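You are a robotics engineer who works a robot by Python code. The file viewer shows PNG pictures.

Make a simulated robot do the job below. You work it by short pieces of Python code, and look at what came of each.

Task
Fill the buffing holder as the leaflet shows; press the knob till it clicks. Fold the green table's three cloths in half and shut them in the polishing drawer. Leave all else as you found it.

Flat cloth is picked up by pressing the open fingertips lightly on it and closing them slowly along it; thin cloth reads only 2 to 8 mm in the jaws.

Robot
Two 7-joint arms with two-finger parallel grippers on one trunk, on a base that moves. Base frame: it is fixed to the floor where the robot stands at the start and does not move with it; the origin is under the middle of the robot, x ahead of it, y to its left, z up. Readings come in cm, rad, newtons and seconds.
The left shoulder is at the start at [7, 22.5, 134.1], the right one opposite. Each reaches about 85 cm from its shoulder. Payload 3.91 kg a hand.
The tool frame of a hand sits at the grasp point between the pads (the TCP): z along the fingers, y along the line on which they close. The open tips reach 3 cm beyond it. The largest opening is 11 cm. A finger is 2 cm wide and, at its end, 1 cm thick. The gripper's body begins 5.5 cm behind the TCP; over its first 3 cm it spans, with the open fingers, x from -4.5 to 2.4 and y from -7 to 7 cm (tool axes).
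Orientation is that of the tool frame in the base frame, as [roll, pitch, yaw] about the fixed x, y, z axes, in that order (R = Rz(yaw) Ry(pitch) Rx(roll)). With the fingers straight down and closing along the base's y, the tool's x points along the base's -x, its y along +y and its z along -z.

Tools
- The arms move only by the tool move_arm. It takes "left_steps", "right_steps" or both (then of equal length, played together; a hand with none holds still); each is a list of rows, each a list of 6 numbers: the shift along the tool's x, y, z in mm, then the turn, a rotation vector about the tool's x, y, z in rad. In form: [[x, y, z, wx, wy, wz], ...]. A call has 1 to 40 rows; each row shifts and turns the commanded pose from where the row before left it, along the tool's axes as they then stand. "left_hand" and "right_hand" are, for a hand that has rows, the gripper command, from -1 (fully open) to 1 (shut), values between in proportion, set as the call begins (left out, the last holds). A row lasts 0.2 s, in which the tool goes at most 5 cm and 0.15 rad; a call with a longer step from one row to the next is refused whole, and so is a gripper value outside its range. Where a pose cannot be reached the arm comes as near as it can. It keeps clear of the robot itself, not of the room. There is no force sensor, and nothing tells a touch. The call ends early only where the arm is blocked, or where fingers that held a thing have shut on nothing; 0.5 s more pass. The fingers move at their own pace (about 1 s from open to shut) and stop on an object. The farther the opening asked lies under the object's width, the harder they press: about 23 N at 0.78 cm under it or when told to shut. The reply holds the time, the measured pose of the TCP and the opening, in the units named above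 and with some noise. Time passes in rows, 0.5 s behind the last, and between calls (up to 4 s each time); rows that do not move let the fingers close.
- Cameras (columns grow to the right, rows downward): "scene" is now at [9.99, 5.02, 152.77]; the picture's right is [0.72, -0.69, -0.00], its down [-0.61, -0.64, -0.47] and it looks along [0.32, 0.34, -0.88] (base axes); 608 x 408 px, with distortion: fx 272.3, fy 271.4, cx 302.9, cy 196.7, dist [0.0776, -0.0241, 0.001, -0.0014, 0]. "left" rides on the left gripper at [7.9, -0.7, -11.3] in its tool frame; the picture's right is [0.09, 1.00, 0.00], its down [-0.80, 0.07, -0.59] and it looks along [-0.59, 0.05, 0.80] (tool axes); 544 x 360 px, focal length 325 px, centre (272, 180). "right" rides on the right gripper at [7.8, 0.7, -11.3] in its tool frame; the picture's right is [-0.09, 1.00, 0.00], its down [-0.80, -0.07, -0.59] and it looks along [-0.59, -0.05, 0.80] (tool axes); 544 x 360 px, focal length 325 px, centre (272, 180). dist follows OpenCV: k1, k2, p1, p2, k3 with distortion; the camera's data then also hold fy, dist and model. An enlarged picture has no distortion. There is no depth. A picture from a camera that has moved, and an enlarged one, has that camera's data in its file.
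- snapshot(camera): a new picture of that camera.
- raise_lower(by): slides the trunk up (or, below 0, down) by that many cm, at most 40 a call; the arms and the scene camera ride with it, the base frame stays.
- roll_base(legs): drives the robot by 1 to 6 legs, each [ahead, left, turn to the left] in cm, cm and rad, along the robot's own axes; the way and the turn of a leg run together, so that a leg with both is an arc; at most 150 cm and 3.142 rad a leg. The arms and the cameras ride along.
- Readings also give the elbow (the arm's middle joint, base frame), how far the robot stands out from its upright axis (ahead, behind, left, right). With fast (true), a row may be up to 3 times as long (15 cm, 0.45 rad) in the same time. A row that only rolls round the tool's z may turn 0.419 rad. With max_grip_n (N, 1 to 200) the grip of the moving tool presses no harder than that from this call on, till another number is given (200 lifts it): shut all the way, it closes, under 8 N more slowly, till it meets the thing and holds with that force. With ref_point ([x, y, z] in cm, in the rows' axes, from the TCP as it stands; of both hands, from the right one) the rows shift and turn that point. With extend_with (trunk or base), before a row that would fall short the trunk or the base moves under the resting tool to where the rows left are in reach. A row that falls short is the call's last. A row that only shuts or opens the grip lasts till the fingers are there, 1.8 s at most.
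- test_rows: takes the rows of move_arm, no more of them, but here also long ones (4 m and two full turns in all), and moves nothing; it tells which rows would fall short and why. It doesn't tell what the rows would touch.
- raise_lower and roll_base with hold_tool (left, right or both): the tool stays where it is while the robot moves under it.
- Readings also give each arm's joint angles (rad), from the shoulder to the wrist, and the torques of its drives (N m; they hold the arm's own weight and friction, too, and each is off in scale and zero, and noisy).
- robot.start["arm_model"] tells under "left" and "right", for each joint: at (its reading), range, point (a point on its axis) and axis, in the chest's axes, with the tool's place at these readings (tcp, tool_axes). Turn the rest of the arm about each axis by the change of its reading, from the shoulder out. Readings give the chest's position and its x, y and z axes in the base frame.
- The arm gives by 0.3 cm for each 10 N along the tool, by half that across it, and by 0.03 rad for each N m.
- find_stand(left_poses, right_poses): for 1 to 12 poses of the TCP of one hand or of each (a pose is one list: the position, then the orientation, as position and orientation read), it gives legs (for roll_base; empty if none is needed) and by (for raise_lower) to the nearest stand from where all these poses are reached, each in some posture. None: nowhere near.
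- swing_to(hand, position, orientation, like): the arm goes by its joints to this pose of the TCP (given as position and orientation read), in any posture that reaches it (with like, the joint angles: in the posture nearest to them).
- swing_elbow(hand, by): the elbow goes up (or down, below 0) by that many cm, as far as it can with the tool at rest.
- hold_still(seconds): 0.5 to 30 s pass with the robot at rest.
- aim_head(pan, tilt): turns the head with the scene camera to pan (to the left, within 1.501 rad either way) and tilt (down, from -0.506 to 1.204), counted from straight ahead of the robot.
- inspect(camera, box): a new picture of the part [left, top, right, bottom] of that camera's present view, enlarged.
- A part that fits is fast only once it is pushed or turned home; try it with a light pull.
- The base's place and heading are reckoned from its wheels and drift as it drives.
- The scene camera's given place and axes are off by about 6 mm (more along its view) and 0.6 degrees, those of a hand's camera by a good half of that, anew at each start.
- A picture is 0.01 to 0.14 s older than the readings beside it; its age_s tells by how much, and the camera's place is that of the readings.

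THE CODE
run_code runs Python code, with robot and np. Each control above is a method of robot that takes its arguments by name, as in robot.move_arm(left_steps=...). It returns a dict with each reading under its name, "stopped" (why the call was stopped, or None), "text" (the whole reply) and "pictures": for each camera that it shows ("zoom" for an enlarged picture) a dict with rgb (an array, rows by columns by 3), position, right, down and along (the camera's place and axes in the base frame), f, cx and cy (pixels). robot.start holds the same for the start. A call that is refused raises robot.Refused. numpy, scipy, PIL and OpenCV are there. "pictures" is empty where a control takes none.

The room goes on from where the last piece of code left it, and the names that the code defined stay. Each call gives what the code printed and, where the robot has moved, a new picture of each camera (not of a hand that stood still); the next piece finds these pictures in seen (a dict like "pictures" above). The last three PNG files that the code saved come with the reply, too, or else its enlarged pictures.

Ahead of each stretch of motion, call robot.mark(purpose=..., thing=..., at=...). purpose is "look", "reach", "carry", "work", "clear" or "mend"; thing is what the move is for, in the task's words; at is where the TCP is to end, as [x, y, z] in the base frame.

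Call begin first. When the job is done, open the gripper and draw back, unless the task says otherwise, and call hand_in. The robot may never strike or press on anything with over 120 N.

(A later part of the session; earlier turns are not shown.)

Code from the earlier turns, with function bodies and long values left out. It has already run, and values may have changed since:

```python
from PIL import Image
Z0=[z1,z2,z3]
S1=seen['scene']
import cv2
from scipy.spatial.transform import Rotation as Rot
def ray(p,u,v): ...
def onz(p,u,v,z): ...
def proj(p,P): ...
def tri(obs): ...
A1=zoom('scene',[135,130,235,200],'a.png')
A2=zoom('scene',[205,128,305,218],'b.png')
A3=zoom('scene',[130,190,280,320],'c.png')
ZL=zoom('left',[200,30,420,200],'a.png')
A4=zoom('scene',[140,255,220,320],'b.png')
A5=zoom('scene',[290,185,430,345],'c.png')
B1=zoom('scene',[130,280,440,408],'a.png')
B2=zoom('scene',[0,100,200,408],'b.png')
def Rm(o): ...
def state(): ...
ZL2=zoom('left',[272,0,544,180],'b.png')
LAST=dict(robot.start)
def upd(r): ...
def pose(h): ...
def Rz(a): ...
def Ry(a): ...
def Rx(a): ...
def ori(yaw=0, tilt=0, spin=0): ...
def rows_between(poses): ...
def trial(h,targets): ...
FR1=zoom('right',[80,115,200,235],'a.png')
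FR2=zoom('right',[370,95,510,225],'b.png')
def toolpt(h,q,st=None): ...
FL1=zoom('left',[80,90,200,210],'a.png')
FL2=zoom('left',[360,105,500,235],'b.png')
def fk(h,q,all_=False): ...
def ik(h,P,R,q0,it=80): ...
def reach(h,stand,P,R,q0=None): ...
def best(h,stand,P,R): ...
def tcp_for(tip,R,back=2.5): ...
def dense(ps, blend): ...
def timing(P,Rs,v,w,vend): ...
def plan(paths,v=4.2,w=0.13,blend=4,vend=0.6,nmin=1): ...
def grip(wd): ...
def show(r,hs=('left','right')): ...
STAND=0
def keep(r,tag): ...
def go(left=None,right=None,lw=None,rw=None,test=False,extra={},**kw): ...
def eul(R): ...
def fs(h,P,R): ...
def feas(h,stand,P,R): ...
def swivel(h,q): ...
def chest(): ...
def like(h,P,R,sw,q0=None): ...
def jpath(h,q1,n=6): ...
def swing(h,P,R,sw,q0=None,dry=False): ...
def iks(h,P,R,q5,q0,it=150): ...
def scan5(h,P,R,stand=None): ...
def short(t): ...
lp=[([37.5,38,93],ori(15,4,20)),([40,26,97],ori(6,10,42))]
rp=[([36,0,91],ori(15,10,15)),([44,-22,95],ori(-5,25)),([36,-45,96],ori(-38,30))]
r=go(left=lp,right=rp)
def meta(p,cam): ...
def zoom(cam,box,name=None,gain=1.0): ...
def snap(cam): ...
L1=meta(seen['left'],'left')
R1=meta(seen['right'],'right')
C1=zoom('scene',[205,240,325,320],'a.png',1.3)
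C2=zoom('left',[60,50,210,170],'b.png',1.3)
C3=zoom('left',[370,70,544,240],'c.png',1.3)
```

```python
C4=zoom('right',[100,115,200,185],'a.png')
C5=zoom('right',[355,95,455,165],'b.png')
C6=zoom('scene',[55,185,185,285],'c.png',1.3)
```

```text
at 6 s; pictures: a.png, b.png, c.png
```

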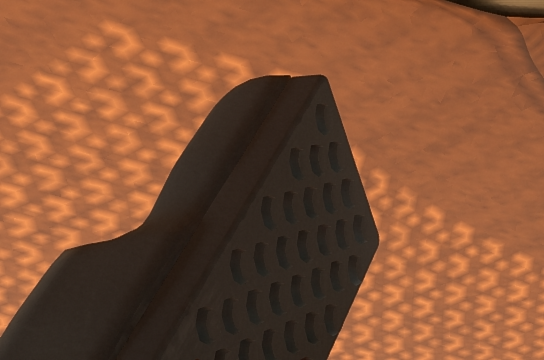

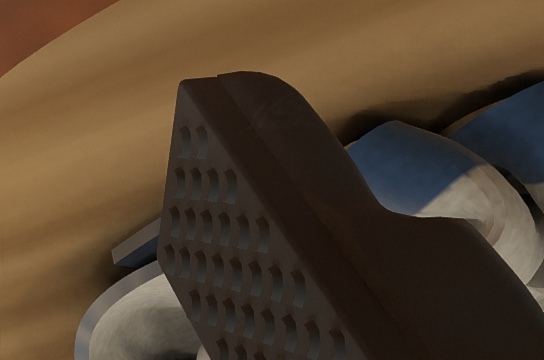

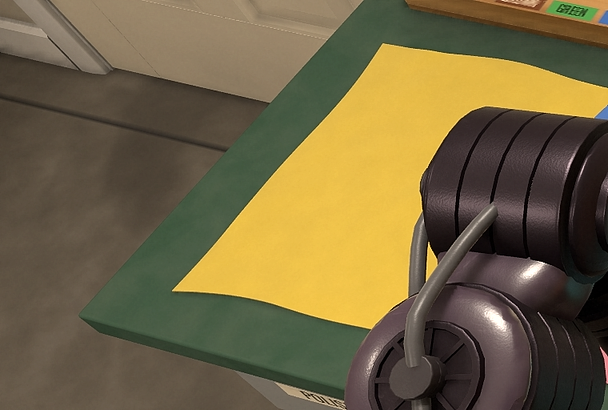

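```python
from scipy.optimize import least_squares
def Rcam(p):
    M=np.array([p['right'],p['down'],p['along']],float).T; U,_,V=np.linalg.svd(M); return U@V
# nominal camera in tool frame
CT={}
for h,pl in (('left',[L1,C2,C3]),('right',[R1,C4,C5])):
    ts=[];rs=[]
    for p in pl+[ZL if h=='left' else FR1]:
        P,R=p['tool'][h]; ts.append(R.T@(p['position']-P)); rs.append(R.T@Rcam(p))
    print(h,np.array(ts))
    CT[h]=(np.mean(ts,0),Rot.from_matrix(rs).mean().as_matrix())
OBS=[]  # (pic,name,u,v,sigma px)
FOBS=[] # (pic,sx,sy,u,v)
def ob(p,s=1.5,**kw):
    for n,(u,v) in kw.items(): OBS.append((p,n,u,v,s))
FOBS+=[(C4,1,-1,325,76),(C4,-1,-1,380,241),(C5,1,1,180,81),(C5,-1,1,158,257),(C2,1,-1,327,168),(C2,-1,-1,341,275),(C3,1,1,220,120),(C3,-1,1,196,191),
       (FL1,1,-1,313,48),(FL1,-1,-1,327,158),(FL2,1,1,164,60),(FL2,-1,1,132,152)]
ob(C1,pinkNR=(306,324),tealNL=(456,347)); ob(C2,pinkNR=(314,103),tealNL=(121,234)); ob(A3,pinkNR=(492,358),pinkNL=(240,270),pinkFL=(377,66),pinkFR=(592,126),yFL=(108,17),yFR=(306,55))
ob(ZL,pinkNL=(156,313),yNR=(318,325)); ob(A4,pinkNL=(332,136)); ob(ZL,3,root1=(107,133),root2=(421,193)); ob(A4,3,root1=(402,288),root2=(143,217))
ob(C6,yFL=(382,43),yNL=(172,291)); ob(A5,tealFL=(195,121),tealFR=(399,164),tealNR=(387,383),pinkFR=(145,116),pinkNR=(63,305))
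ob(A1,yFL=(60,383)); ob(Z0[0],yFL=(62,250)); ob(Z0[1],pinkFL=(159,282)); ob(A2,pinkFL=(189,376))
# holder: top corners and slot corners
ob(A1,hNL=(79,298),s1NL=(258,287),s1FL=(281,259),s1FR=(325,265),s1NR=(303,295),s2NL=(328,300),s2FL=(351,272),s2FR=(395,278),s2NR=(375,308),s3NL=(401,314),s3FL=(421,286),s3FR=(467,292),s3NR=(449,323))
ob(Z0[0],hNL=(107,186),s1NL=(241,241),s1FL=(270,224),s1FR=(299,248),s1NR=(270,266),s2NL=(289,280),s2FL=(318,262),s2FR=(347,287),s2NR=(318,305),s3NL=(339,320),s3FL=(367,301),s3FR=(398,327),s3NR=(369,346))
PLANES={'cloth':['pinkNR','pinkNL','pinkFL','pinkFR','yFL','yFR','yNL','yNR','tealNL','tealFL','tealFR','tealNR'],'htop':['hNL']+[f's{i}{c}' for i in (1,2,3) for c in('NL','FL','FR','NR')]}
CAL=dict(cam={c:np.zeros(6) for c in('scene','left','right')},stand={0:np.zeros(3)},pts={},fin=np.array([0.95,3.0]),plane={'cloth':80.,'htop':83.3})
REF=0
def fix(p,C=None):
    C=C or CAL; e=C['cam'][p['cam']]; R=Rcam(p); pos=np.array(p['position'],float)+R@e[:3]; R=R@Rot.from_rotvec(e[3:]).as_matrix()
    s=C['stand'].get(p['stand'],np.zeros(3)); Rs=Rz(s[2]); c0=np.array([60,35,0.])
    pos=Rs@(pos-c0)+c0+[s[0],s[1],0]; R=Rs@R
    q={k:p[k] for k in('f','cx','cy','fy','dist','rgb') if k in p}; q.update(position=pos,right=R[:,0],down=R[:,1],along=R[:,2]); return q
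def intool(p,C=None):
    C=C or CAL; h=p['cam']; e=C['cam'][h]; t,R=CT[h]; pos=t+R@e[:3]; R=R@Rot.from_rotvec(e[3:]).as_matrix()
    q={k:p[k] for k in('f','cx','cy','rgb')}; q.update(position=pos,right=R[:,0],down=R[:,1],along=R[:,2]); return q
SPRIOR={}
def bundle(verbose=True):
    names=sorted({o[1] for o in OBS}); stands=sorted({o[0]['stand'] for o in OBS}-{REF}); pl=list(PLANES)
    for n in names:
        if n not in CAL['pts']:
            oo=[(fix(o[0]),o[2],o[3]) for o in OBS if o[1]==n]
            z=[CAL['plane'][k] for k in pl if n in PLANES[k]]
            CAL['pts'][n]=onz(*oo[0],z[0]) if z else (tri(oo)[0] if len(oo)>1 else onz(*oo[0],82))
    x0=np.r_[np.concatenate([CAL['cam'][c] for c in('scene','left','right')]),CAL['fin'],[CAL['plane'][k] for k in pl],np.concatenate([CAL['stand'].get(s,np.zeros(3)) for s in stands]+[[]]),np.concatenate([CAL['pts'][n] for n in names])]
    def unpack(x):
        C=dict(cam={c:x[6*i:6*i+6] for i,c in enumerate(('scene','left','right'))},fin=x[18:20]); k=20
        C['plane']={n:x[k+i] for i,n in enumerate(pl)}; k+=len(pl)
        C['stand']={REF:np.zeros(3)}
        for s in stands: C['stand'][s]=x[k:k+3]; k+=3
        C['pts']={n:x[k+3*i:k+3*i+3] for i,n in enumerate(names)}; return C
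    def res(x,det=False):
        C=unpack(x); r=[]; F={}
        for p,n,u,v,s in OBS:
            if id(p) not in F: F[id(p)]=fix(p,C)
            r+=list((proj(F[id(p)],C['pts'][n])-[u,v])/np.hypot(s,p['f']*0.0009))
        if det: return np.array(r).reshape(-1,2)
        for p,sx,sy,u,v in FOBS:
            r+=list((proj(intool(p,C),[sx*C['fin'][0],sy*p.get('w',{}).get(p['cam'],10.99)/2,C['fin'][1]])-[u,v])/(p['f']*0.0018))
        for c,sg in (('scene',[.5,.5,.9,.009,.009,.009]),('left',[.3,.3,.5,.005,.005,.005]),('right',[.3,.3,.5,.005,.005,.005])): r+=list(C['cam'][c]/sg)
        r+=list((C['fin']-[0.95,3.0])/[0.1,0.07])
        for k in pl:
            r+=[(C['pts'][n][2]-C['plane'][k])/0.04 for n in PLANES[k] if n in C['pts']]
        for s in stands: r+=list(C['stand'][s]/[3,3,0.05])
        for n in names: r.append((C['pts'][n][2]-82)/30)
        return np.array(r)
    s=least_squares(res,x0,loss='soft_l1',f_scale=2.0,x_scale='jac'); C=unpack(s.x); CAL.update(C)
    cov=np.sqrt(np.diag(np.linalg.pinv(s.jac.T@s.jac))); SD=unpack(cov); CAL['sd']=SD
    d=res(s.x,True)
    if verbose:
        for c in C['cam']: print(c,C['cam'][c][:3],np.degrees(C['cam'][c][3:]),'sd',SD['cam'][c][:3],np.degrees(SD['cam'][c][3:]))
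        print('fin',C['fin'],'planes',{k:(round(float(C['plane'][k]),2),round(float(SD['plane'][k]),2)) for k in pl},'stands',{k:np.round(v,4).tolist() for k,v in C['stand'].items()},'rms',d.std().round(2))
        for o,e in zip(OBS,d):
            if np.abs(e).max()>2.2: print('  off',o[0]['cam'],o[0]['stand'],o[1:4],e)
bundle()
for n,P in CAL['pts'].items(): print(n,P,CAL['sd']['pts'][n])
```

```text
left [[  7.87  -0.79 -11.33]
 [  7.87  -0.79 -11.33]
 [  7.87  -0.79 -11.33]
 [  7.91  -0.71 -11.32]]
right [[  7.78   0.67 -11.32]
 [  7.78   0.67 -11.32]
 [  7.78   0.67 -11.32]
 [  7.78   0.66 -11.33]]
scene [ 0.1  -0.26  0.53] [ 0.35 -0.45 -0.05] sd [0.31 0.38 0.21] [0.26 0.21 0.13]
left [0.07 0.06 0.72] [ 0.1   0.02 -0.31] sd [0.08 0.08 0.06] [0.26 0.26 0.11]
right [-0.01 -0.08 -0.07] [ 0.03 -0.03  0.16] sd [0.09 0.09 0.07] [0.27 0.27 0.14]
fin [0.94 2.99] planes {'cloth': (79.98, 0.28), 'htop': (82.25, 1.45)} stands {0: [0.0, 0.0, 0.0]} rms 0.27
hNL [75.89 69.41 82.25] [1.15 1.44 1.45]
pinkFL [68.58 35.89 79.98] [0.31 0.21 0.28]
pinkFR [64.32 11.22 79.98] [0.26 0.23 0.28]
pinkNL [43.74 40.34 79.97] [0.2  0.07 0.29]
pinkNR [39.56 15.7  79.98] [0.12 0.13 0.28]
root1 [40.09 37.72 72.43] [0.23 0.12 0.55]
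root2 [41.32 51.36 72.86] [0.55 0.59 1.28]
s1FL [81.29 58.31 82.25] [1.27 1.24 1.45]
s1FR [81.05 55.21 82.25] [1.27 1.18 1.45]
s1NL [78.57 58.59 82.25] [1.21 1.24 1.45]
s1NR [78.23 55.42 82.25] [1.21 1.18 1.45]
s2FL [80.82 53.3  82.25] [1.26 1.14 1.45]
s2FR [80.54 50.25 82.25] [1.26 1.08 1.45]
s2NL [78.09 53.61 82.25] [1.21 1.14 1.45]
s2NR [77.78 50.45 82.25] [1.21 1.08 1.45]
s3FL [80.3  48.35 82.25] [1.26 1.05 1.45]
s3FR [80.05 45.24 82.25] [1.26 0.99 1.45]
s3NL [77.62 48.56 82.25] [1.21 1.05 1.45]
s3NR [77.27 45.39 82.25] [1.21 0.99 1.45]
tealFL [64.52  4.86 79.98] [0.32 0.28 0.28]
tealFR [ 62.1  -19.99  79.98] [0.31 0.33 0.28]
tealNL [39.58  7.66 79.98] [0.13 0.18 0.28]
tealNR [ 37.08 -17.2   79.98] [0.22 0.28 0.28]
yFL [70.75 68.83 79.98] [0.37 0.33 0.28]
yFR [68.86 44.08 79.98] [0.36 0.28 0.28]
yNL [45.65 71.22 79.98] [0.3  0.29 0.28]
yNR [43.67 46.29 79.98] [0.21 0.12 0.28]
at 6 s; pictures: none, as the robot has not moved
```

```python
robot.mark(purpose='reach',thing='buffing holder',at=[76,61,97])
r=upd(robot.roll_base(legs=[[8,22,0],[28.2,12.4,-0.004]])); STAND=1
show(r); print(r['robot x, y, heading'],r['stands out'])
r=upd(robot.aim_head(pan=0.0,tilt=1.1))
```

```text
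left [76.37, 60.51, 96.98] [3.026, 0.129, 2.503] w 10.99 q [-0.22, -0.086, 0.161, 2.18, -0.164, -1.773, -0.648] el [38.8, 54.9, 104.5]
right [72.2, -10.43, 96.01] [-3.14, 0.518, 2.477] w 10.99 q [-0.302, -0.157, 0.695, 2.175, -0.346, -1.304, 0.335] el [35.8, 15.6, 105.2]
t 10.2 stopped None chest [37.0, 34.84, 134.12]
[36.23, 34.67, -0.003] [45.0, 26.0, 32.0, 52.0]
at 11 s; pictures: scene, right, left
```

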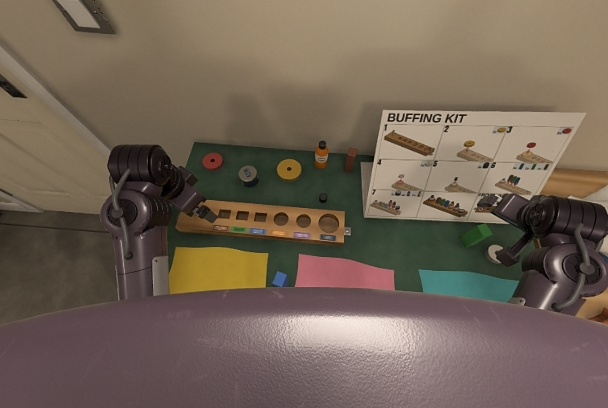

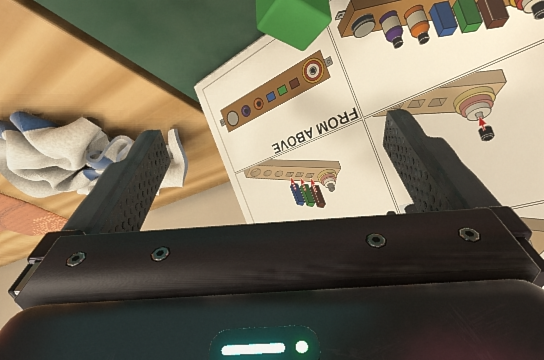

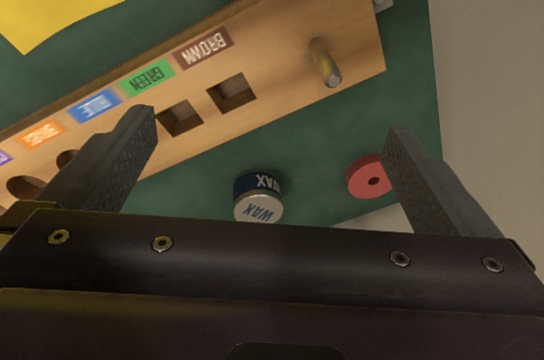

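```python
S3=meta(seen['scene'],'scene'); L2=meta(seen['left'],'left'); R2=meta(seen['right'],'right')
D1=zoom('left',[280,10,400,100],'a.png',1.2)
D2=zoom('left',[140,50,275,145],'b.png',1.2)
D3=zoom('scene',[195,185,285,245],'c.png',1.3)
```

```text
at 11 s; pictures: a.png, b.png, c.png
```

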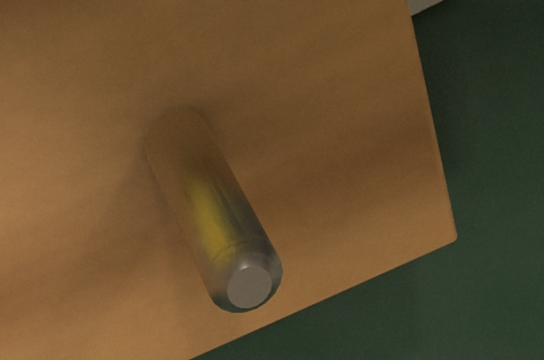

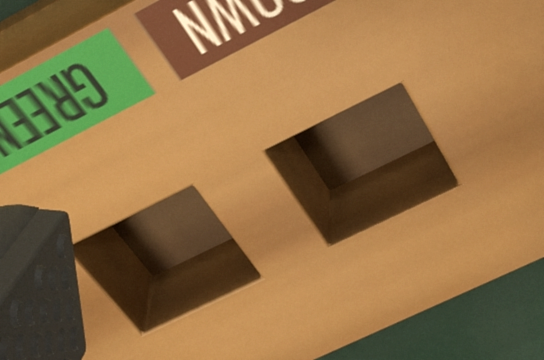

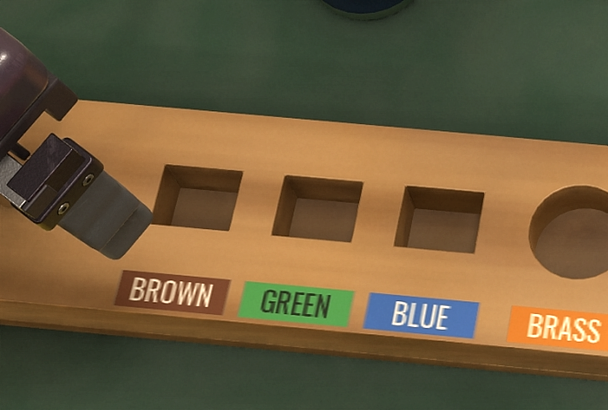

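```python
D4=zoom('scene',[185,135,275,195],'a.png',1.3)
D5=zoom('scene',[270,132,380,206],'b.png',1.3)
D6=zoom('scene',[262,188,362,262],'c.png',1.3)
```

```text
at 11 s; pictures: a.png, b.png, c.png
```

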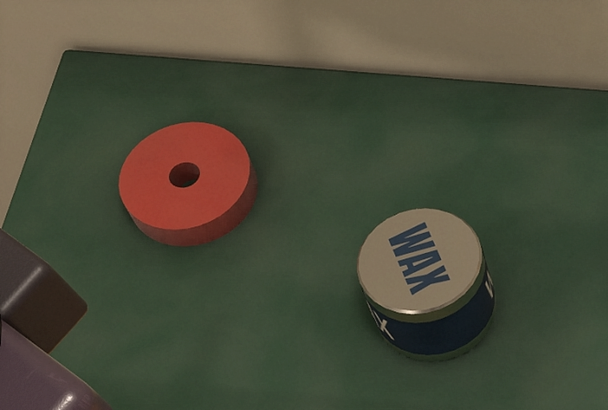

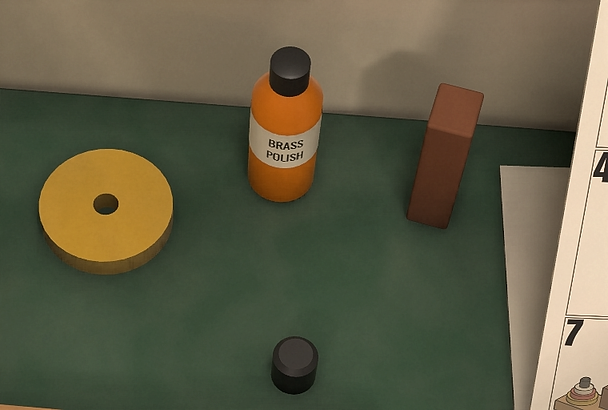

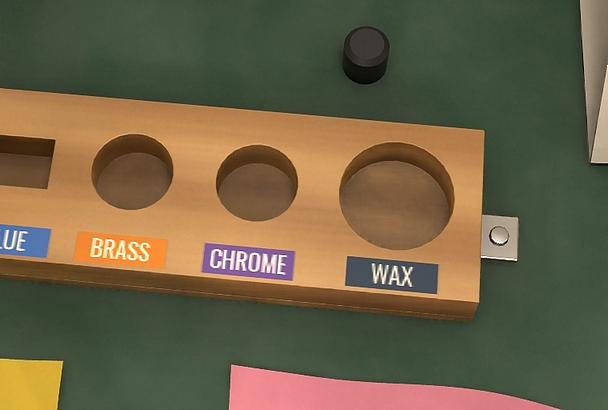

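```python
D7=zoom('left',[220,120,420,240],'a.png',1.2)
D8=zoom('right',[200,0,360,140],'b.png')
D9=zoom('scene',[410,205,530,290],'c.png',1.3)
```

```text
at 11 s; pictures: a.png, b.png, c.png
```

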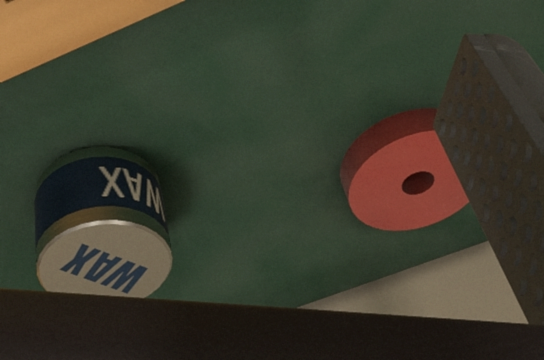

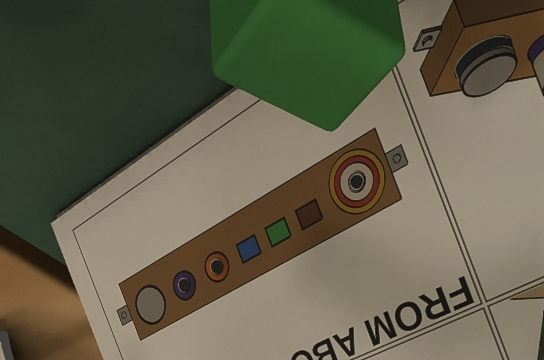

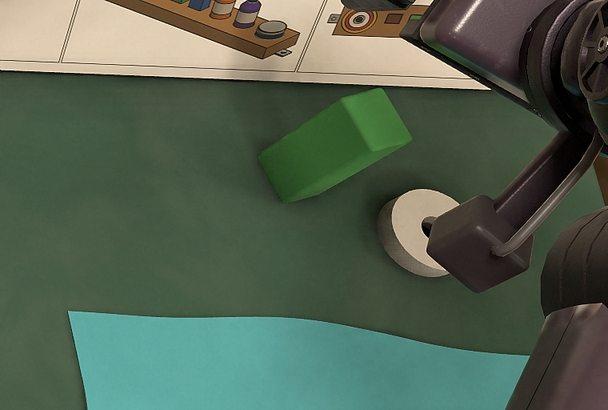

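```python
ob(D2,s1NL=(402,82),s1NR=(264,151),s1FL=(459,184),s1FR=(330,245),s2NL=(192,185),s2NR=(74,243),s2FL=(262,276),s2FR=(142,333),lgFL=(155,95),lgNL=(107,28),lbFR=(182,79),lbNR=(135,14))
ob(D1,sptop=(249,286),hFL=(457,239)); ob(A1,sptop=(147,198)); ob(Z0[0],sptop=(200,120))
ob(D3,s1FL=(165,165),s1FR=(243,171),s1NR=(233,231),s2FL=(286,176),s2FR=(363,181),s2NR=(351,242),s2NL=(272,236),s3FL=(406,186),s3FR=(485,191),s3NR=(474,253),s3NL=(394,247),lgFL=(245,282),lgNL=(238,318),lbFR=(230,280),lbNR=(224,316))
ob(D4,red=(184,174),wax=(420,261),tabFL=(65,51)); ob(D7,red=(418,182)); ob(D7,4,wax=(104,263)); ob(A1,red=(329,102),wax=(443,143),tabFL=(290,40)); ob(Z0[0],red=(370,103),wax=(446,183),tabFL=(363,33))
ob(D5,yel=(106,204),knob=(295,351),brass=(291,61)); ob(A2,yel=(250,136),knob=(331,217),brass=(354,46),wax=(103,122)); ob(Z0[1],yel=(366,49),knob=(403,187)); ob(Z0[2],yel=(118,146),knob=(155,286),brass=(315,91))
ob(D5,2.5,brFL=(441,83),brFR=(485,93),brNR=(472,138),brNL=(427,126)); ob(Z0[2],2.5,brNL=(375,187),brFL=(412,171),brFR=(436,193),brNR=(398,209))
ob(D6,knob=(366,41),h4=(132,172),h5=(257,183),h6=(397,196),hFR=(485,130),hNR=(478,301),yFR=(63,361),pinkFL=(231,365),lfBL=(591,162))
ob(A2,h4=(160,258),h5=(232,273),h6=(314,288),hFR=(382,264),hNR=(344,343),lfBL=(453,300)); ob(Z0[1],h4=(197,140),h5=(264,194),h6=(344,258),hFR=(434,269),hNR=(335,335),lfBL=(490,357))
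ob(D9,tealFL=(68,311)); ob(L2,1,yFL=(23,54))
ob(S3,0.7,lfTL=(383,110),lfTR=(586,113),yFL=(176,247),pinkFR=(394,270)); ob(S1,0.7,lfTL=(295.5,108),lfTR=(431,121))
PLANES['htop']+=['lgFL','lgNL','lbFR','lbNR','hFL','hFR','hNR','h4','h5','h6']; PLANES['cloth']+=['tabFL']
OBS=[o for o in OBS if not (o[0] is L2 and o[1]=='yFL')]; ob(L2,1,yFR=(23,54))
REF=1; CAL['stand']={1:np.zeros(3),0:np.zeros(3)}
bundle()
for n,P in CAL['pts'].items(): print(n,P,CAL['sd']['pts'][n])
```

```text
scene [ 0.19 -0.18  0.47] [ 0.45 -0.33  0.16] sd [0.21 0.15 0.1 ] [0.1  0.13 0.07]
left [0.02 0.02 0.69] [-0.1   0.19 -0.25] sd [0.07 0.08 0.06] [0.23 0.22 0.1 ]
right [-0.01 -0.07 -0.09] [ 0.03 -0.03  0.16] sd [0.09 0.09 0.07] [0.27 0.27 0.14]
fin [0.94 2.97] planes {'cloth': (79.81, 0.17), 'htop': (82.85, 0.16)} stands {1: [0.0, 0.0, 0.0], 0: [-0.3027, 0.1123, 0.0029]} rms 0.42
brFL [97.6  21.05 88.73] [0.42 0.16 0.44]
brFR [96.76 18.89 88.89] [0.41 0.17 0.43]
brNL [95.02 21.96 88.47] [0.4  0.16 0.44]
brNR [93.98 19.82 88.78] [0.39 0.16 0.43]
brass [98.09 29.   89.94] [0.31 0.13 0.31]
h4 [77.66 40.79 82.86] [0.12 0.11 0.17]
h5 [77.   34.58 82.85] [0.12 0.11 0.17]
h6 [76.29 27.65 82.85] [0.12 0.12 0.17]
hFL [84.37 67.99 82.85] [0.12 0.08 0.17]
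hFR [79.75 23.05 82.85] [0.12 0.13 0.17]
hNL [75.42 68.85 82.85] [0.16 0.15 0.17]
hNR [70.91 24.08 82.86] [0.11 0.13 0.17]
knob [85.4  28.84 81.74] [0.19 0.11 0.28]
lbFR [75.67 54.59 82.86] [0.07 0.07 0.16]
lbNR [74.19 54.71 82.85] [0.07 0.07 0.16]
lfBL [79.3  17.18 79.79] [0.2  0.13 0.33]
lfTL [ 94.38  16.46 106.09] [0.48 0.21 0.42]
lfTR [ 92.25 -25.83 106.07] [0.39 0.4  0.34]
lgFL [75.63 53.93 82.87] [0.07 0.07 0.16]
lgNL [74.11 54.09 82.86] [0.07 0.07 0.16]
pinkFL [68.68 35.89 79.81] [0.11 0.11 0.17]
pinkFR [64.36 11.15 79.81] [0.16 0.18 0.17]
pinkNL [43.66 40.42 79.79] [0.1  0.14 0.17]
pinkNR [39.45 15.66 79.81] [0.12 0.19 0.17]
red [98.54 63.05 81.04] [0.24 0.11 0.26]
root1 [40.01 37.79 72.13] [0.18 0.18 0.43]
root2 [41.54 51.93 71.84] [0.38 0.49 0.97]
s1FL [80.76 57.9  82.85] [0.09 0.06 0.17]
s1FR [80.44 54.69 82.86] [0.09 0.07 0.16]
s1NL [78.13 58.18 82.84] [0.08 0.06 0.17]
s1NR [77.8  54.91 82.84] [0.08 0.07 0.16]
s2FL [80.25 52.91 82.84] [0.09 0.08 0.16]
s2FR [79.93 49.7  82.87] [0.09 0.09 0.16]
s2NL [77.59 53.17 82.85] [0.08 0.07 0.16]
s2NR [77.3  50.09 82.82] [0.08 0.09 0.16]
s3FL [79.73 47.92 82.85] [0.12 0.1  0.17]
s3FR [79.47 44.74 82.86] [0.11 0.1  0.17]
s3NL [77.06 48.17 82.85] [0.11 0.1  0.17]
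s3NR [76.75 44.97 82.85] [0.11 0.1  0.17]
sptop [79.41 63.99 88.5 ] [0.14 0.04 0.23]
tabFL [106.76  70.43  79.8 ] [0.21 0.17 0.17]
tealFL [64.6   4.85 79.8 ] [0.13 0.16 0.17]
tealFR [ 62.03 -20.15  79.81] [0.29 0.28 0.17]
tealNL [39.48  7.58 79.81] [0.13 0.21 0.17]
tealNR [ 36.93 -17.31  79.81] [0.22 0.28 0.17]
wax [91.9  50.97 83.97] [0.18 0.11 0.23]
yFL [70.95 69.01 79.81] [0.13 0.14 0.17]
yFR [68.88 44.07 79.82] [0.09 0.11 0.17]
yNL [45.69 71.42 79.81] [0.17 0.21 0.17]
yNR [43.53 46.45 79.81] [0.13 0.13 0.17]
yel [95.15 38.95 81.18] [0.29 0.14 0.33]
at 11 s; pictures: none, as the robot has not moved
```

```python
PT=CAL['pts']
def rad(p,c,pts,z=None):
    f=fix(p); return np.array([np.linalg.norm(onz(f,u,v,c[2] if z is None else z)[:2]-c[:2]) for u,v in pts])
def axdist(p,c,u,v):
    o,d=ray(fix(p),u,v); n=np.cross(d,[0,0,1]); n/=np.linalg.norm(n); return (np.array(c)-o)@n
print('yel',rad(D5,PT['yel'],[(38,205),(173,205),(106,149),(106,262),(93,204),(119,204)]))
print('red',rad(D4,PT['red'],[(119,183),(250,170),(169,175),(199,174)]))
print('wax',rad(D4,PT['wax'],[(358,264),(483,258)]))
print('knob',axdist(D5,PT['knob'],272,368),axdist(D5,PT['knob'],319,368),axdist(D6,PT['knob'],343,58),axdist(D6,PT['knob'],389,58))
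print('spindle',axdist(D1,PT['sptop'],193,262),axdist(D1,PT['sptop'],262,228),axdist(D1,PT['sptop'],147,160),axdist(D1,PT['sptop'],206,116),rad(D1,PT['sptop'],[(227,287),(271,285)]))
print('holes',rad(D6,PT['h4'],[(91,172),(173,172)]),rad(D6,PT['h5'],[(216,183),(298,183)]),rad(D6,PT['h6'],[(339,195),(454,198)]))
print('brass',axdist(D5,PT['brass'],249,140),axdist(D5,PT['brass'],321,140),axdist(D5,PT['brass'],271,70),axdist(D5,PT['brass'],311,70))
f=fix(D5); print('brown bottom',onz(f,407,221,79.8),onz(f,446,229,79.8),'yel bottom front',onz(f,106,275,79.8),'knob bottom front',onz(f,293,393,79.8),'brass bottom front',onz(f,280,202,79.8))
print('leaflet foot',onz(f,500,166,79.8),onz(f,514,405,79.8),'table far edge',onz(f,200,103,79.8),onz(f,570,131,79.8))
f=fix(D2); print('slot floor',[ (z,onz(f,330,189,z)) for z in (80,80.5,81)])
f=fix(D9); print('green',[onz(f,u,v,88.8) for u,v in ((341,98),(381,87),(412,139),(371,152))],[onz(f,u,v,79.8) for u,v in ((258,157),(282,203))])
f=fix(C3); print('blue',[onz(f,u,v,88.8) for u,v in ((474,210),(531,201),(503,250),(449,257))],[onz(f,u,v,79.8) for u,v in ((363,88),(409,80),(348,132))])
print('white',onz(fix(A5),359,108,81.1))
```

```text
yel [3.81 3.76 3.75 3.79 0.73 0.73]
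red [2.99 3.04 0.7  0.69]
wax [2.67 2.74]
knob 1.043213022566739 -1.4562005597524637 1.0550333603070705 -1.3914019962429836
spindle -0.6236223735347126 0.5740124512228264 -0.6411815708631327 0.6457395114535428 [0.35 0.35]
holes [2.04 2.05] [2.02 2.04] [2.87 2.79]
brass 1.909335635470671 -2.0873138684222194 0.9630422888108319 -1.1132708916712555
brown bottom [94.76 21.93 79.8 ] [94.2  19.76 79.8 ] yel bottom front [91.35 38.95 79.8 ] knob bottom front [83.95 28.81 79.8 ] brass bottom front [96.1  29.09 79.8 ]
leaflet foot [98.47 16.28 79.8 ] [83.14 17.08 79.8 ] table far edge [103.13  33.59  79.8 ] [100.9   11.93  79.8 ]
slot floor [(80, array([80.65, 54.51, 80.  ])), (80.5, array([80.41, 54.69, 80.5 ])), (81, array([80.18, 54.87, 81.  ]))]
green [array([73.28, -7.45, 88.8 ]), array([73.86, -9.66, 88.8 ]), array([ 71.06, -10.36,  88.8 ]), array([70.39, -8.11, 88.8 ])] [array([73.23, -7.63, 79.8 ]), array([70.53, -8.26, 79.8 ])]
blue [array([58.42, 39.31, 88.8 ]), array([59.31, 41.39, 88.8 ]), array([62.02, 40.38, 88.8 ]), array([61.01, 38.27, 88.8 ])] [array([58.68, 39.45, 79.8 ]), array([59.53, 41.54, 79.8 ]), array([61.16, 38.39, 79.8 ])]
white [ 68.65 -15.39  81.1 ]
at 11 s; pictures: none, as the robot has not moved
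```

```python
Ry_=ori(-24,0)
lp=[([86,49,96],ori(-12,6,18)),([94.6,39.2,90],Ry_)]
go(left=lp,test=True); print(like('left',*lp[-1],0.))
go(left=lp+[([95.15,38.95,82.95],Ry_)],test=True);
```

```text
rows 10 left hand would fall short: row 9 (row 9: the arm would meet the robot's body; short by 0.7 cm and 0.0 rad; another posture of the arm reaches the last pose; with extend_with the robot looks for a place from which the rows are in reach)
(array([ 0.56, -0.18, -0.28,  1.01,  0.  , -1.59, -0.09]), np.float64(0.00040592323524944745))
rows 11 left hand would fall short: row 8 (row 8: the arm would meet the robot's body; short by 1.9 cm and 0.017 rad; another posture of the arm reaches the last pose; with extend_with the robot looks for a place from which the rows are in reach)
at 11 s; pictures: scene
```

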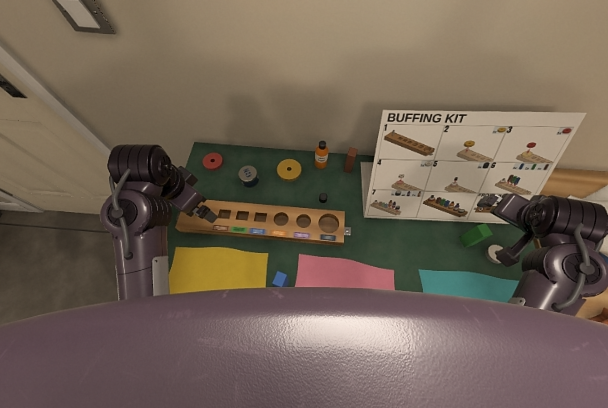

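```python
Ry_=ori(-40,0)
lp=[([86,49,95.5],ori(-12,4,26)),([94.6,39.3,89.5],Ry_)]
go(left=lp+[([95.15,38.95,82.95],Ry_)],test=True);
robot.mark(purpose='reach',thing='yellow buffing wheel',at=[95.15,38.95,82.95])
r=go(left=lp,lw=9.5)
```

```text
rows 11 every row is in reach
left [94.6, 39.35, 89.55] [-3.142, 0.002, 2.447] w 9.5 q [0.546, -0.195, -0.314, 1.011, 0.265, -1.583, -0.588] el [60.2, 50.7, 110.1]
t 14.8 stopped None chest [36.68, 34.53, 134.17]
 err left [0.   0.05 0.05] [-0.001, -0.0018, 0.0035]
at 15 s; pictures: scene, left
```

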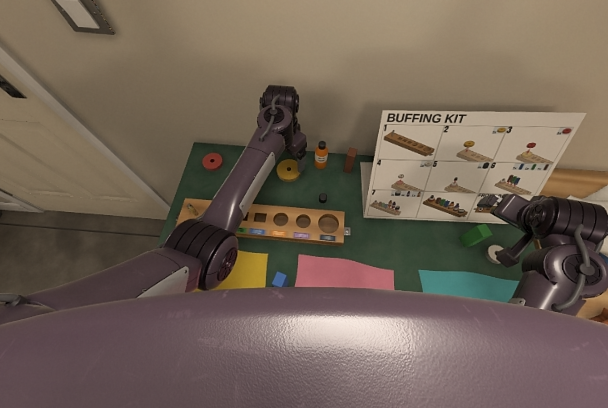

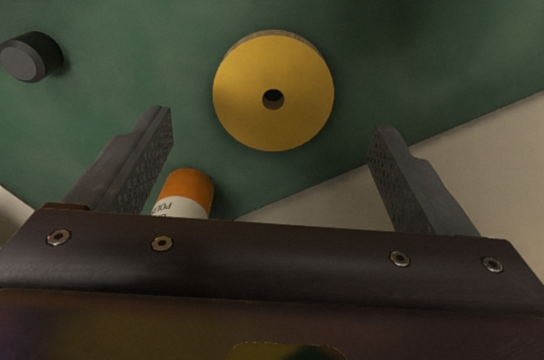

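```python
print(LAST['robot x, y, heading'],LAST['chest axes'])
E1=zoom('left',[180,20,370,160],'a.png',1.2)
E2=zoom('left',[0,20,105,100],'b.png',1.6)
E3=zoom('scene',[165,180,255,240],'c.png',1.3)
```

```text
[36.21, 34.66, -0.003] [[1.0, -0.004, -0.0031], [0.004, 1.0, 0.0011], [0.0031, -0.0011, 1.0]]
at 15 s; pictures: a.png, b.png, c.png
```

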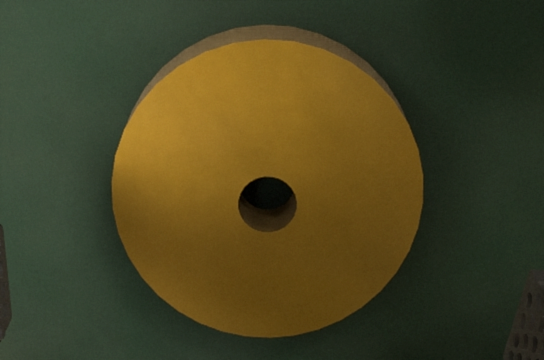

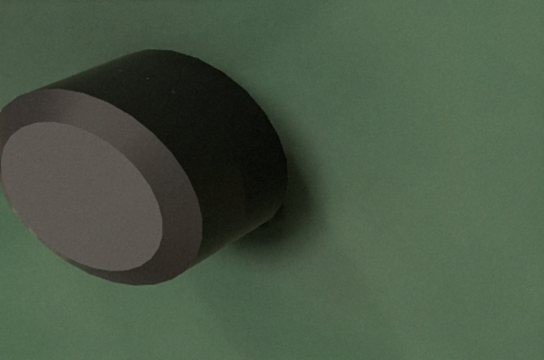

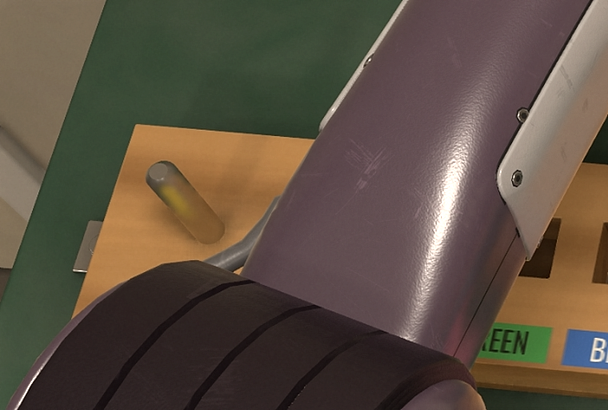

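```python
E4=zoom('scene',[235,80,385,190],'a.png',1.5)
E5=zoom('scene',[45,0,135,60],'b.png',1.2)
Image.fromarray(S1['rgb'][8:62,92:150]).resize((58*8,54*8),Image.BICUBIC).save('c.png')
```

```text
at 15 s; pictures: a.png, b.png, c.png
```

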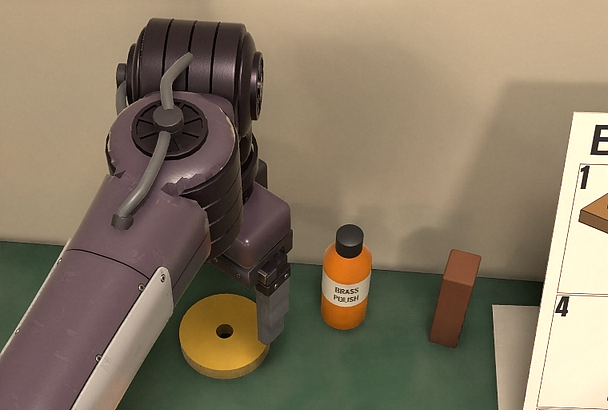

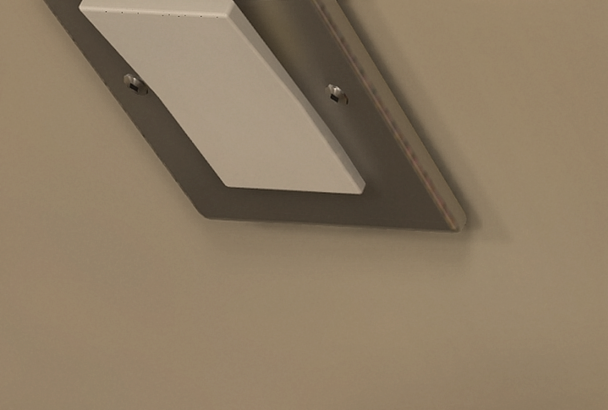

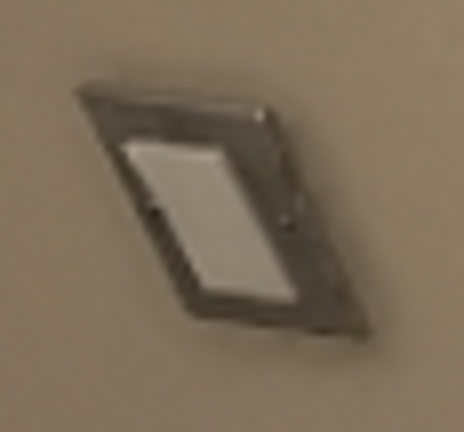

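```python
ob(E1,yel=(267.5,204.5)); ob(E2,3,knob=(82,196)); ob(E3,sptop=(159,170),hFL=(136,125)); ob(E4,yel=(225,331),brass=(349,233))
ob(E4,2.5,brFL=(451,249),brFR=(481,256),brNR=(473,286),brNL=(443,278))
bundle(); PT=CAL['pts']
for n in ('yel','knob','sptop','red','brass','hFL'): print(n,PT[n],CAL['sd']['pts'][n])
def uv(P): 
    a=np.radians(-6.0); return np.array([P[0]*np.cos(a)+P[1]*np.sin(a),-P[0]*np.sin(a)+P[1]*np.cos(a)])
for a,b in (((205,217),(115.3,47.0)),((458,232),(137.2,49.8))):
    P,e=tri([(fix(E5),*a),(fix(S1),*b)]); print(P,e,uv(P))
print('table far',uv(PT['tabFL']),uv([103.13,33.59]),uv([100.9,11.93]))
def circ(c,r,z=None,n=72):
    a=np.linspace(0,2*np.pi,n); return np.c_[c[0]+r*np.cos(a),c[1]+r*np.sin(a),np.full(n,c[2] if z is None else z)]
def overlay(p,curves,name,gain=1.3,f=None,sc=2):
    f=f or fix(p); im=cv2.resize(np.clip(p['rgb']*gain,0,255).astype(np.uint8),None,fx=sc,fy=sc,interpolation=cv2.INTER_CUBIC)
    for i,c in enumerate(curves):
        q=np.array([(proj(f,P)+0.5)*sc-0.5 for P in c]); cv2.polylines(im,[np.round(q*16).astype(np.int32)],False,[(0,255,255),(255,0,255),(255,255,255),(0,255,0)][i%4],1,cv2.LINE_AA,4)
    Image.fromarray(im).save(name)
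overlay(E1,[circ(PT['yel'],3.75),circ(PT['yel'],0.72),circ(PT['yel'],3.75,CAL['plane']['cloth']),circ(PT['yel'],0.72,CAL['plane']['cloth'])],'a.png')
```

```text
scene [ 0.02 -0.18  0.49] [ 0.42 -0.27  0.15] sd [0.18 0.14 0.09] [0.1  0.11 0.06]
left [0.05 0.07 0.67] [ 0.02  0.08 -0.26] sd [0.06 0.07 0.06] [0.2  0.21 0.1 ]
right [-0.01 -0.05 -0.11] [ 0.02 -0.03  0.16] sd [0.09 0.09 0.07] [0.27 0.27 0.14]
fin [0.94 2.94] planes {'cloth': (79.94, 0.14), 'htop': (82.98, 0.13)} stands {1: [0.0, 0.0, 0.0], 0: [-0.1661, 0.2499, 0.003]} rms 0.44
yel [95.01 39.08 81.26] [0.08 0.06 0.19]
knob [85.   28.92 82.21] [0.05 0.08 0.12]
sptop [79.34 63.99 88.61] [0.11 0.04 0.18]
red [98.35 63.04 81.16] [0.21 0.1  0.23]
brass [98.01 29.13 90.03] [0.26 0.1  0.28]
hFL [84.25 67.96 82.98] [0.09 0.07 0.14]
[107.34  82.1  115.21] [[-1.6, 1.1], [0.2, -0.1]] [98.17 92.87]
[106.56  73.82 115.2 ] [[0.6, -0.6], [-0.1, 0.0]] [98.26 84.56]
table far [98.62 81.15] [99.05 44.19] [99.1  22.41]
at 15 s; pictures: a.png
```

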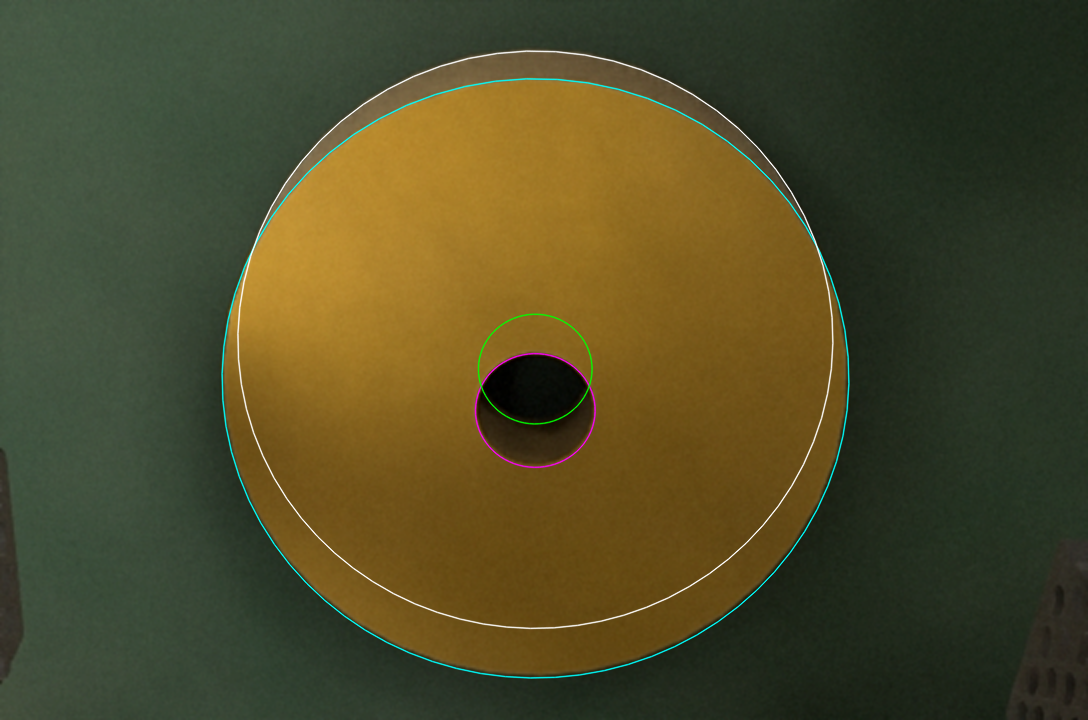

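```python
def close(h,wd=0.0,**kw):
    r=upd(robot.move_arm(**{h+'_steps':[[0,0,0,0,0,0]],h+'_hand':grip(wd)},**kw)); show(r,[h]); return r
r=go(left=[([95.01,39.08,83.15],Ry_)],v=2.5,vend=0.4)
r=close('left')
```

```text
left [95.0, 39.11, 83.12] [-3.142, -0.003, 2.438] w 9.5 q [0.611, -0.216, -0.26, 0.73, 0.117, -1.37, -0.478] el [61.6, 50.2, 111.4]
t 16.1 stopped None chest [36.68, 34.55, 134.18]
 err left [-0.01  0.03 -0.03] [0.0022, 0.002, -0.0055]
left [95.0, 39.08, 83.11] [3.136, 0.0, 2.438] w 7.39 q [0.607, -0.215, -0.267, 0.735, 0.119, -1.368, -0.476] el [61.6, 50.2, 111.3]
t 17.4 stopped None chest [36.68, 34.53, 134.17]
at 17 s; pictures: scene, left
```

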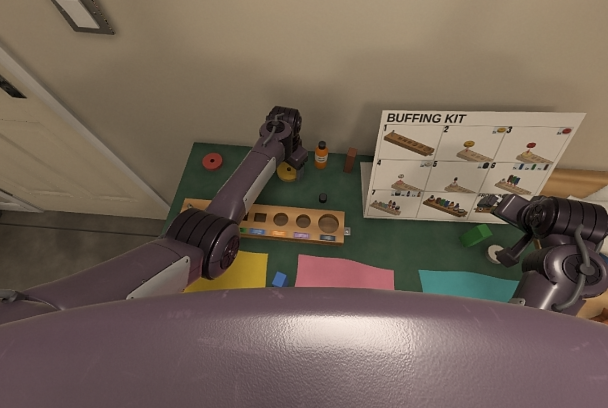

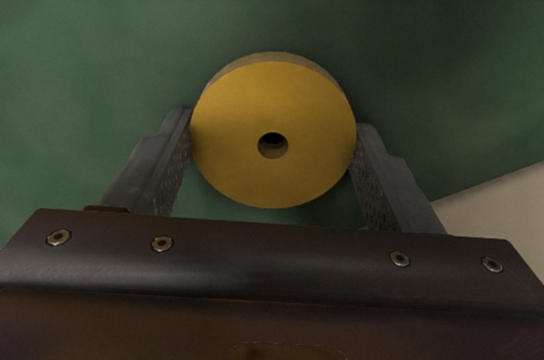

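```python
G1=zoom('left',[180,40,370,215],None)
ft=intool(G1); 
def onzt(f,u,v,z): return onz(f,u,v,z)
sp=PT['sptop']; xd=Ry_[:,0]
lp=[([94.5,39.8,88.5],Ry_),([88,52,93.5],Ry_),([sp[0]-4.6*xd[0],sp[1]-4.6*xd[1],93.5],Ry_)]
go(left=lp+[([sp[0],sp[1],93],Ry_),([sp[0],sp[1],86.2],Ry_)],test=True)
robot.mark(purpose='carry',thing='yellow buffing wheel',at=[sp[0],sp[1],86.3])
r=go(left=lp)
G2=zoom('left',[180,0,370,130],'a.png',1.2); G3=zoom('left',[200,95,350,195],'b.png',1.2)
```

```text
rows 12 every row is in reach
left [82.89, 61.04, 93.52] [-3.135, -0.004, 2.447] w 7.39 q [0.084, 0.01, 0.101, 1.772, 0.017, -1.861, -0.808] el [47.8, 57.6, 104.5]
t 20.3 stopped None chest [36.58, 34.65, 134.17]
 err left [0.02 0.01 0.02] [-0.0025, 0.0073, 0.0036]
at 20 s; pictures: scene, left, a.png, b.png
```

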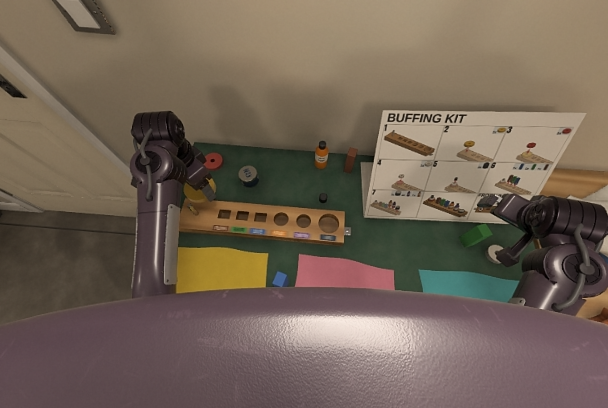

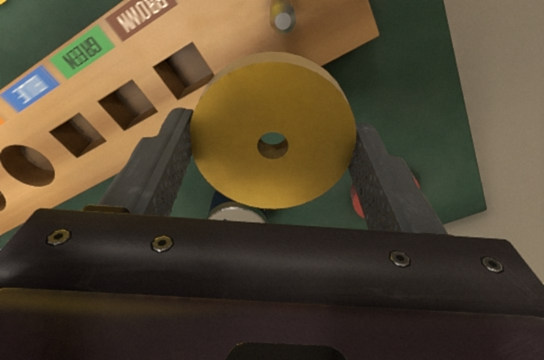

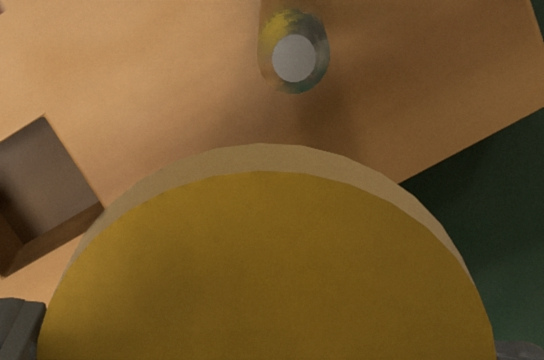

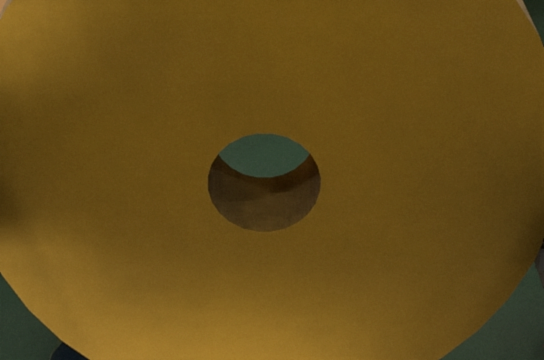

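```python
G4=zoom('left',[0,30,220,195],'a.png',1.2)
print('pred',proj(fix(G2),sp)); 
ob(G2,sptop=(294,58),s1NL=(44,116),s1FL=(105,208),s1FR=(4,277))
bundle(); PT=CAL['pts']; sp=PT['sptop']; print(sp,CAL['sd']['pts']['sptop'])
hole=onz(intool(G3),264,183,1.8); print('hole in tool',hole)
overlay(G1,[circ(hole,3.72),circ(hole,0.72),circ(hole,3.72,3.17),circ(hole,0.72,3.17)],'b.png',f=intool(G1))
```

```text
pred [295.18  59.39]
scene [-0.03 -0.18  0.45] [ 0.42 -0.27  0.13] sd [0.17 0.14 0.08] [0.1  0.11 0.06]
left [0.06 0.11 0.64] [ 0.09  0.03 -0.28] sd [0.05 0.07 0.07] [0.18 0.17 0.09]
right [-0.01 -0.04 -0.14] [ 0.02 -0.03  0.16] sd [0.09 0.09 0.08] [0.27 0.27 0.14]
fin [0.94 2.9 ] planes {'cloth': (80.04, 0.12), 'htop': (83.1, 0.09)} stands {1: [0.0, 0.0, 0.0], 0: [-0.1009, 0.2894, 0.0032]} rms 0.5
  off left 1 ('s1FL', 105, 208) [1.04 3.54]
[79.3  63.99 88.7 ] [0.04 0.02 0.1 ]
hole in tool [0.02 0.01 1.8 ]
at 20 s; pictures: a.png, b.png
```

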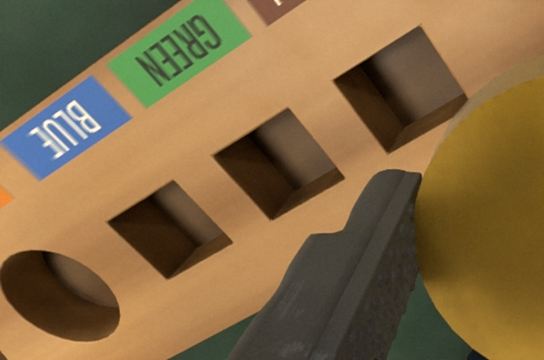

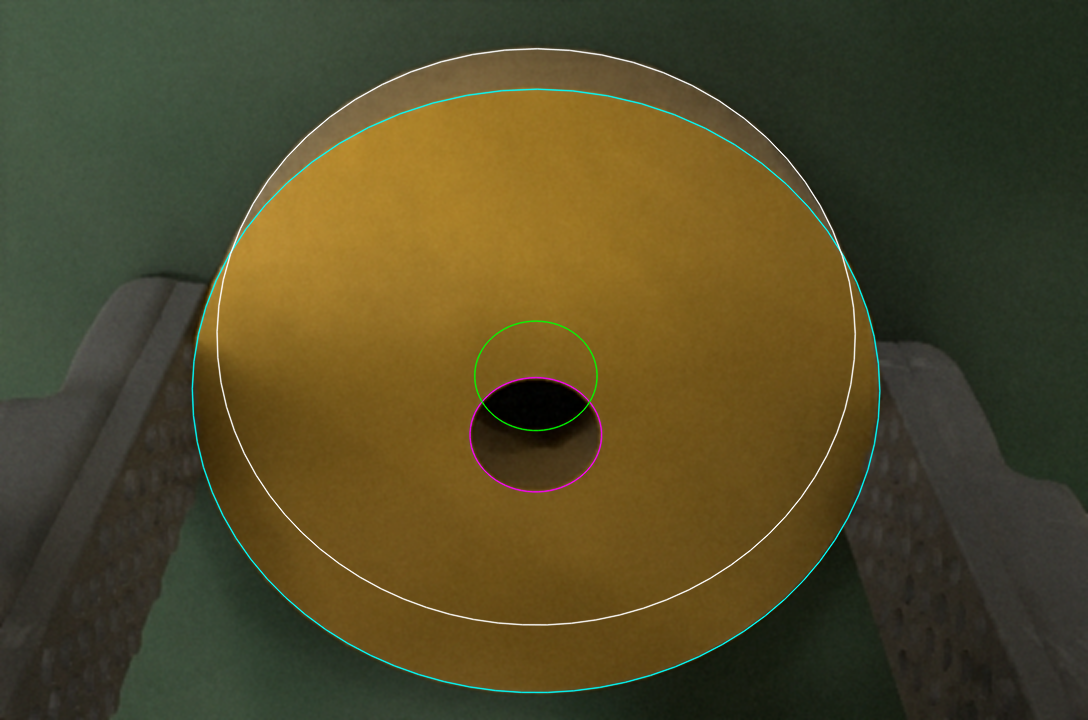

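```python
OBS=[o for o in OBS if not (o[0] is G2 and o[1]=='s1FL')]
ob(G4,s1NL=(419,24),s1NR=(332,80),s1FR=(389,153),s2NL=(288,107),s2NR=(213,154),s2FR=(271,220),s2FL=(344,177),s3NL=(174,180),s3NR=(107,221),s3FR=(167,280),s3FL=(233,243))
bundle(); PT=CAL['pts']; sp=PT['sptop']; print(sp)
r=go(left=[([sp[0],sp[1],93.2],Ry_),([sp[0],sp[1],92.3],Ry_)],v=2,blend=1,vend=0.3)
p,R=pose('left'); e=p+R@[hole[0],hole[1],3.1]-sp; print('hole-spindle',e)
assert np.hypot(*e[:2])<0.15
r=go(left=[([sp[0],sp[1],86.25],Ry_)],v=1.2,vend=0.3)
```

```text
scene [-0.05 -0.18  0.45] [ 0.42 -0.25  0.14] sd [0.17 0.14 0.08] [0.1  0.11 0.06]
left [0.06 0.12 0.63] [ 0.1   0.04 -0.29] sd [0.05 0.06 0.07] [0.17 0.16 0.09]
right [-0.01 -0.03 -0.15] [ 0.02 -0.03  0.16] sd [0.09 0.09 0.08] [0.27 0.27 0.14]
fin [0.94 2.89] planes {'cloth': (80.05, 0.11), 'htop': (83.09, 0.08)} stands {1: [0.0, 0.0, 0.0], 0: [-0.1091, 0.2999, 0.0031]} rms 0.45
[79.3  63.99 88.7 ]
left [79.32, 63.97, 92.25] [-3.138, 0.002, 2.445] w 7.39 q [-0.03, -0.01, 0.197, 1.859, 0.0, -1.826, -0.89] el [44.4, 57.2, 104.1]
t 21.4 stopped None chest [36.57, 34.66, 134.17]
 err left [ 0.02 -0.02 -0.05] [-0.004, 0.0008, 0.0015]
hole-spindle [ 0.   -0.02  0.45]
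left [79.26, 63.98, 86.32] [3.136, 0.002, 2.44] w 7.39 q [-0.059, -0.01, 0.194, 1.721, -0.007, -1.655, -0.883] el [43.6, 57.2, 104.1]
t 22.9 stopped None chest [36.54, 34.66, 134.18]
 err left [-0.04 -0.01  0.07] [0.003, -0.0051, -0.0035]
at 23 s; pictures: scene, left
```

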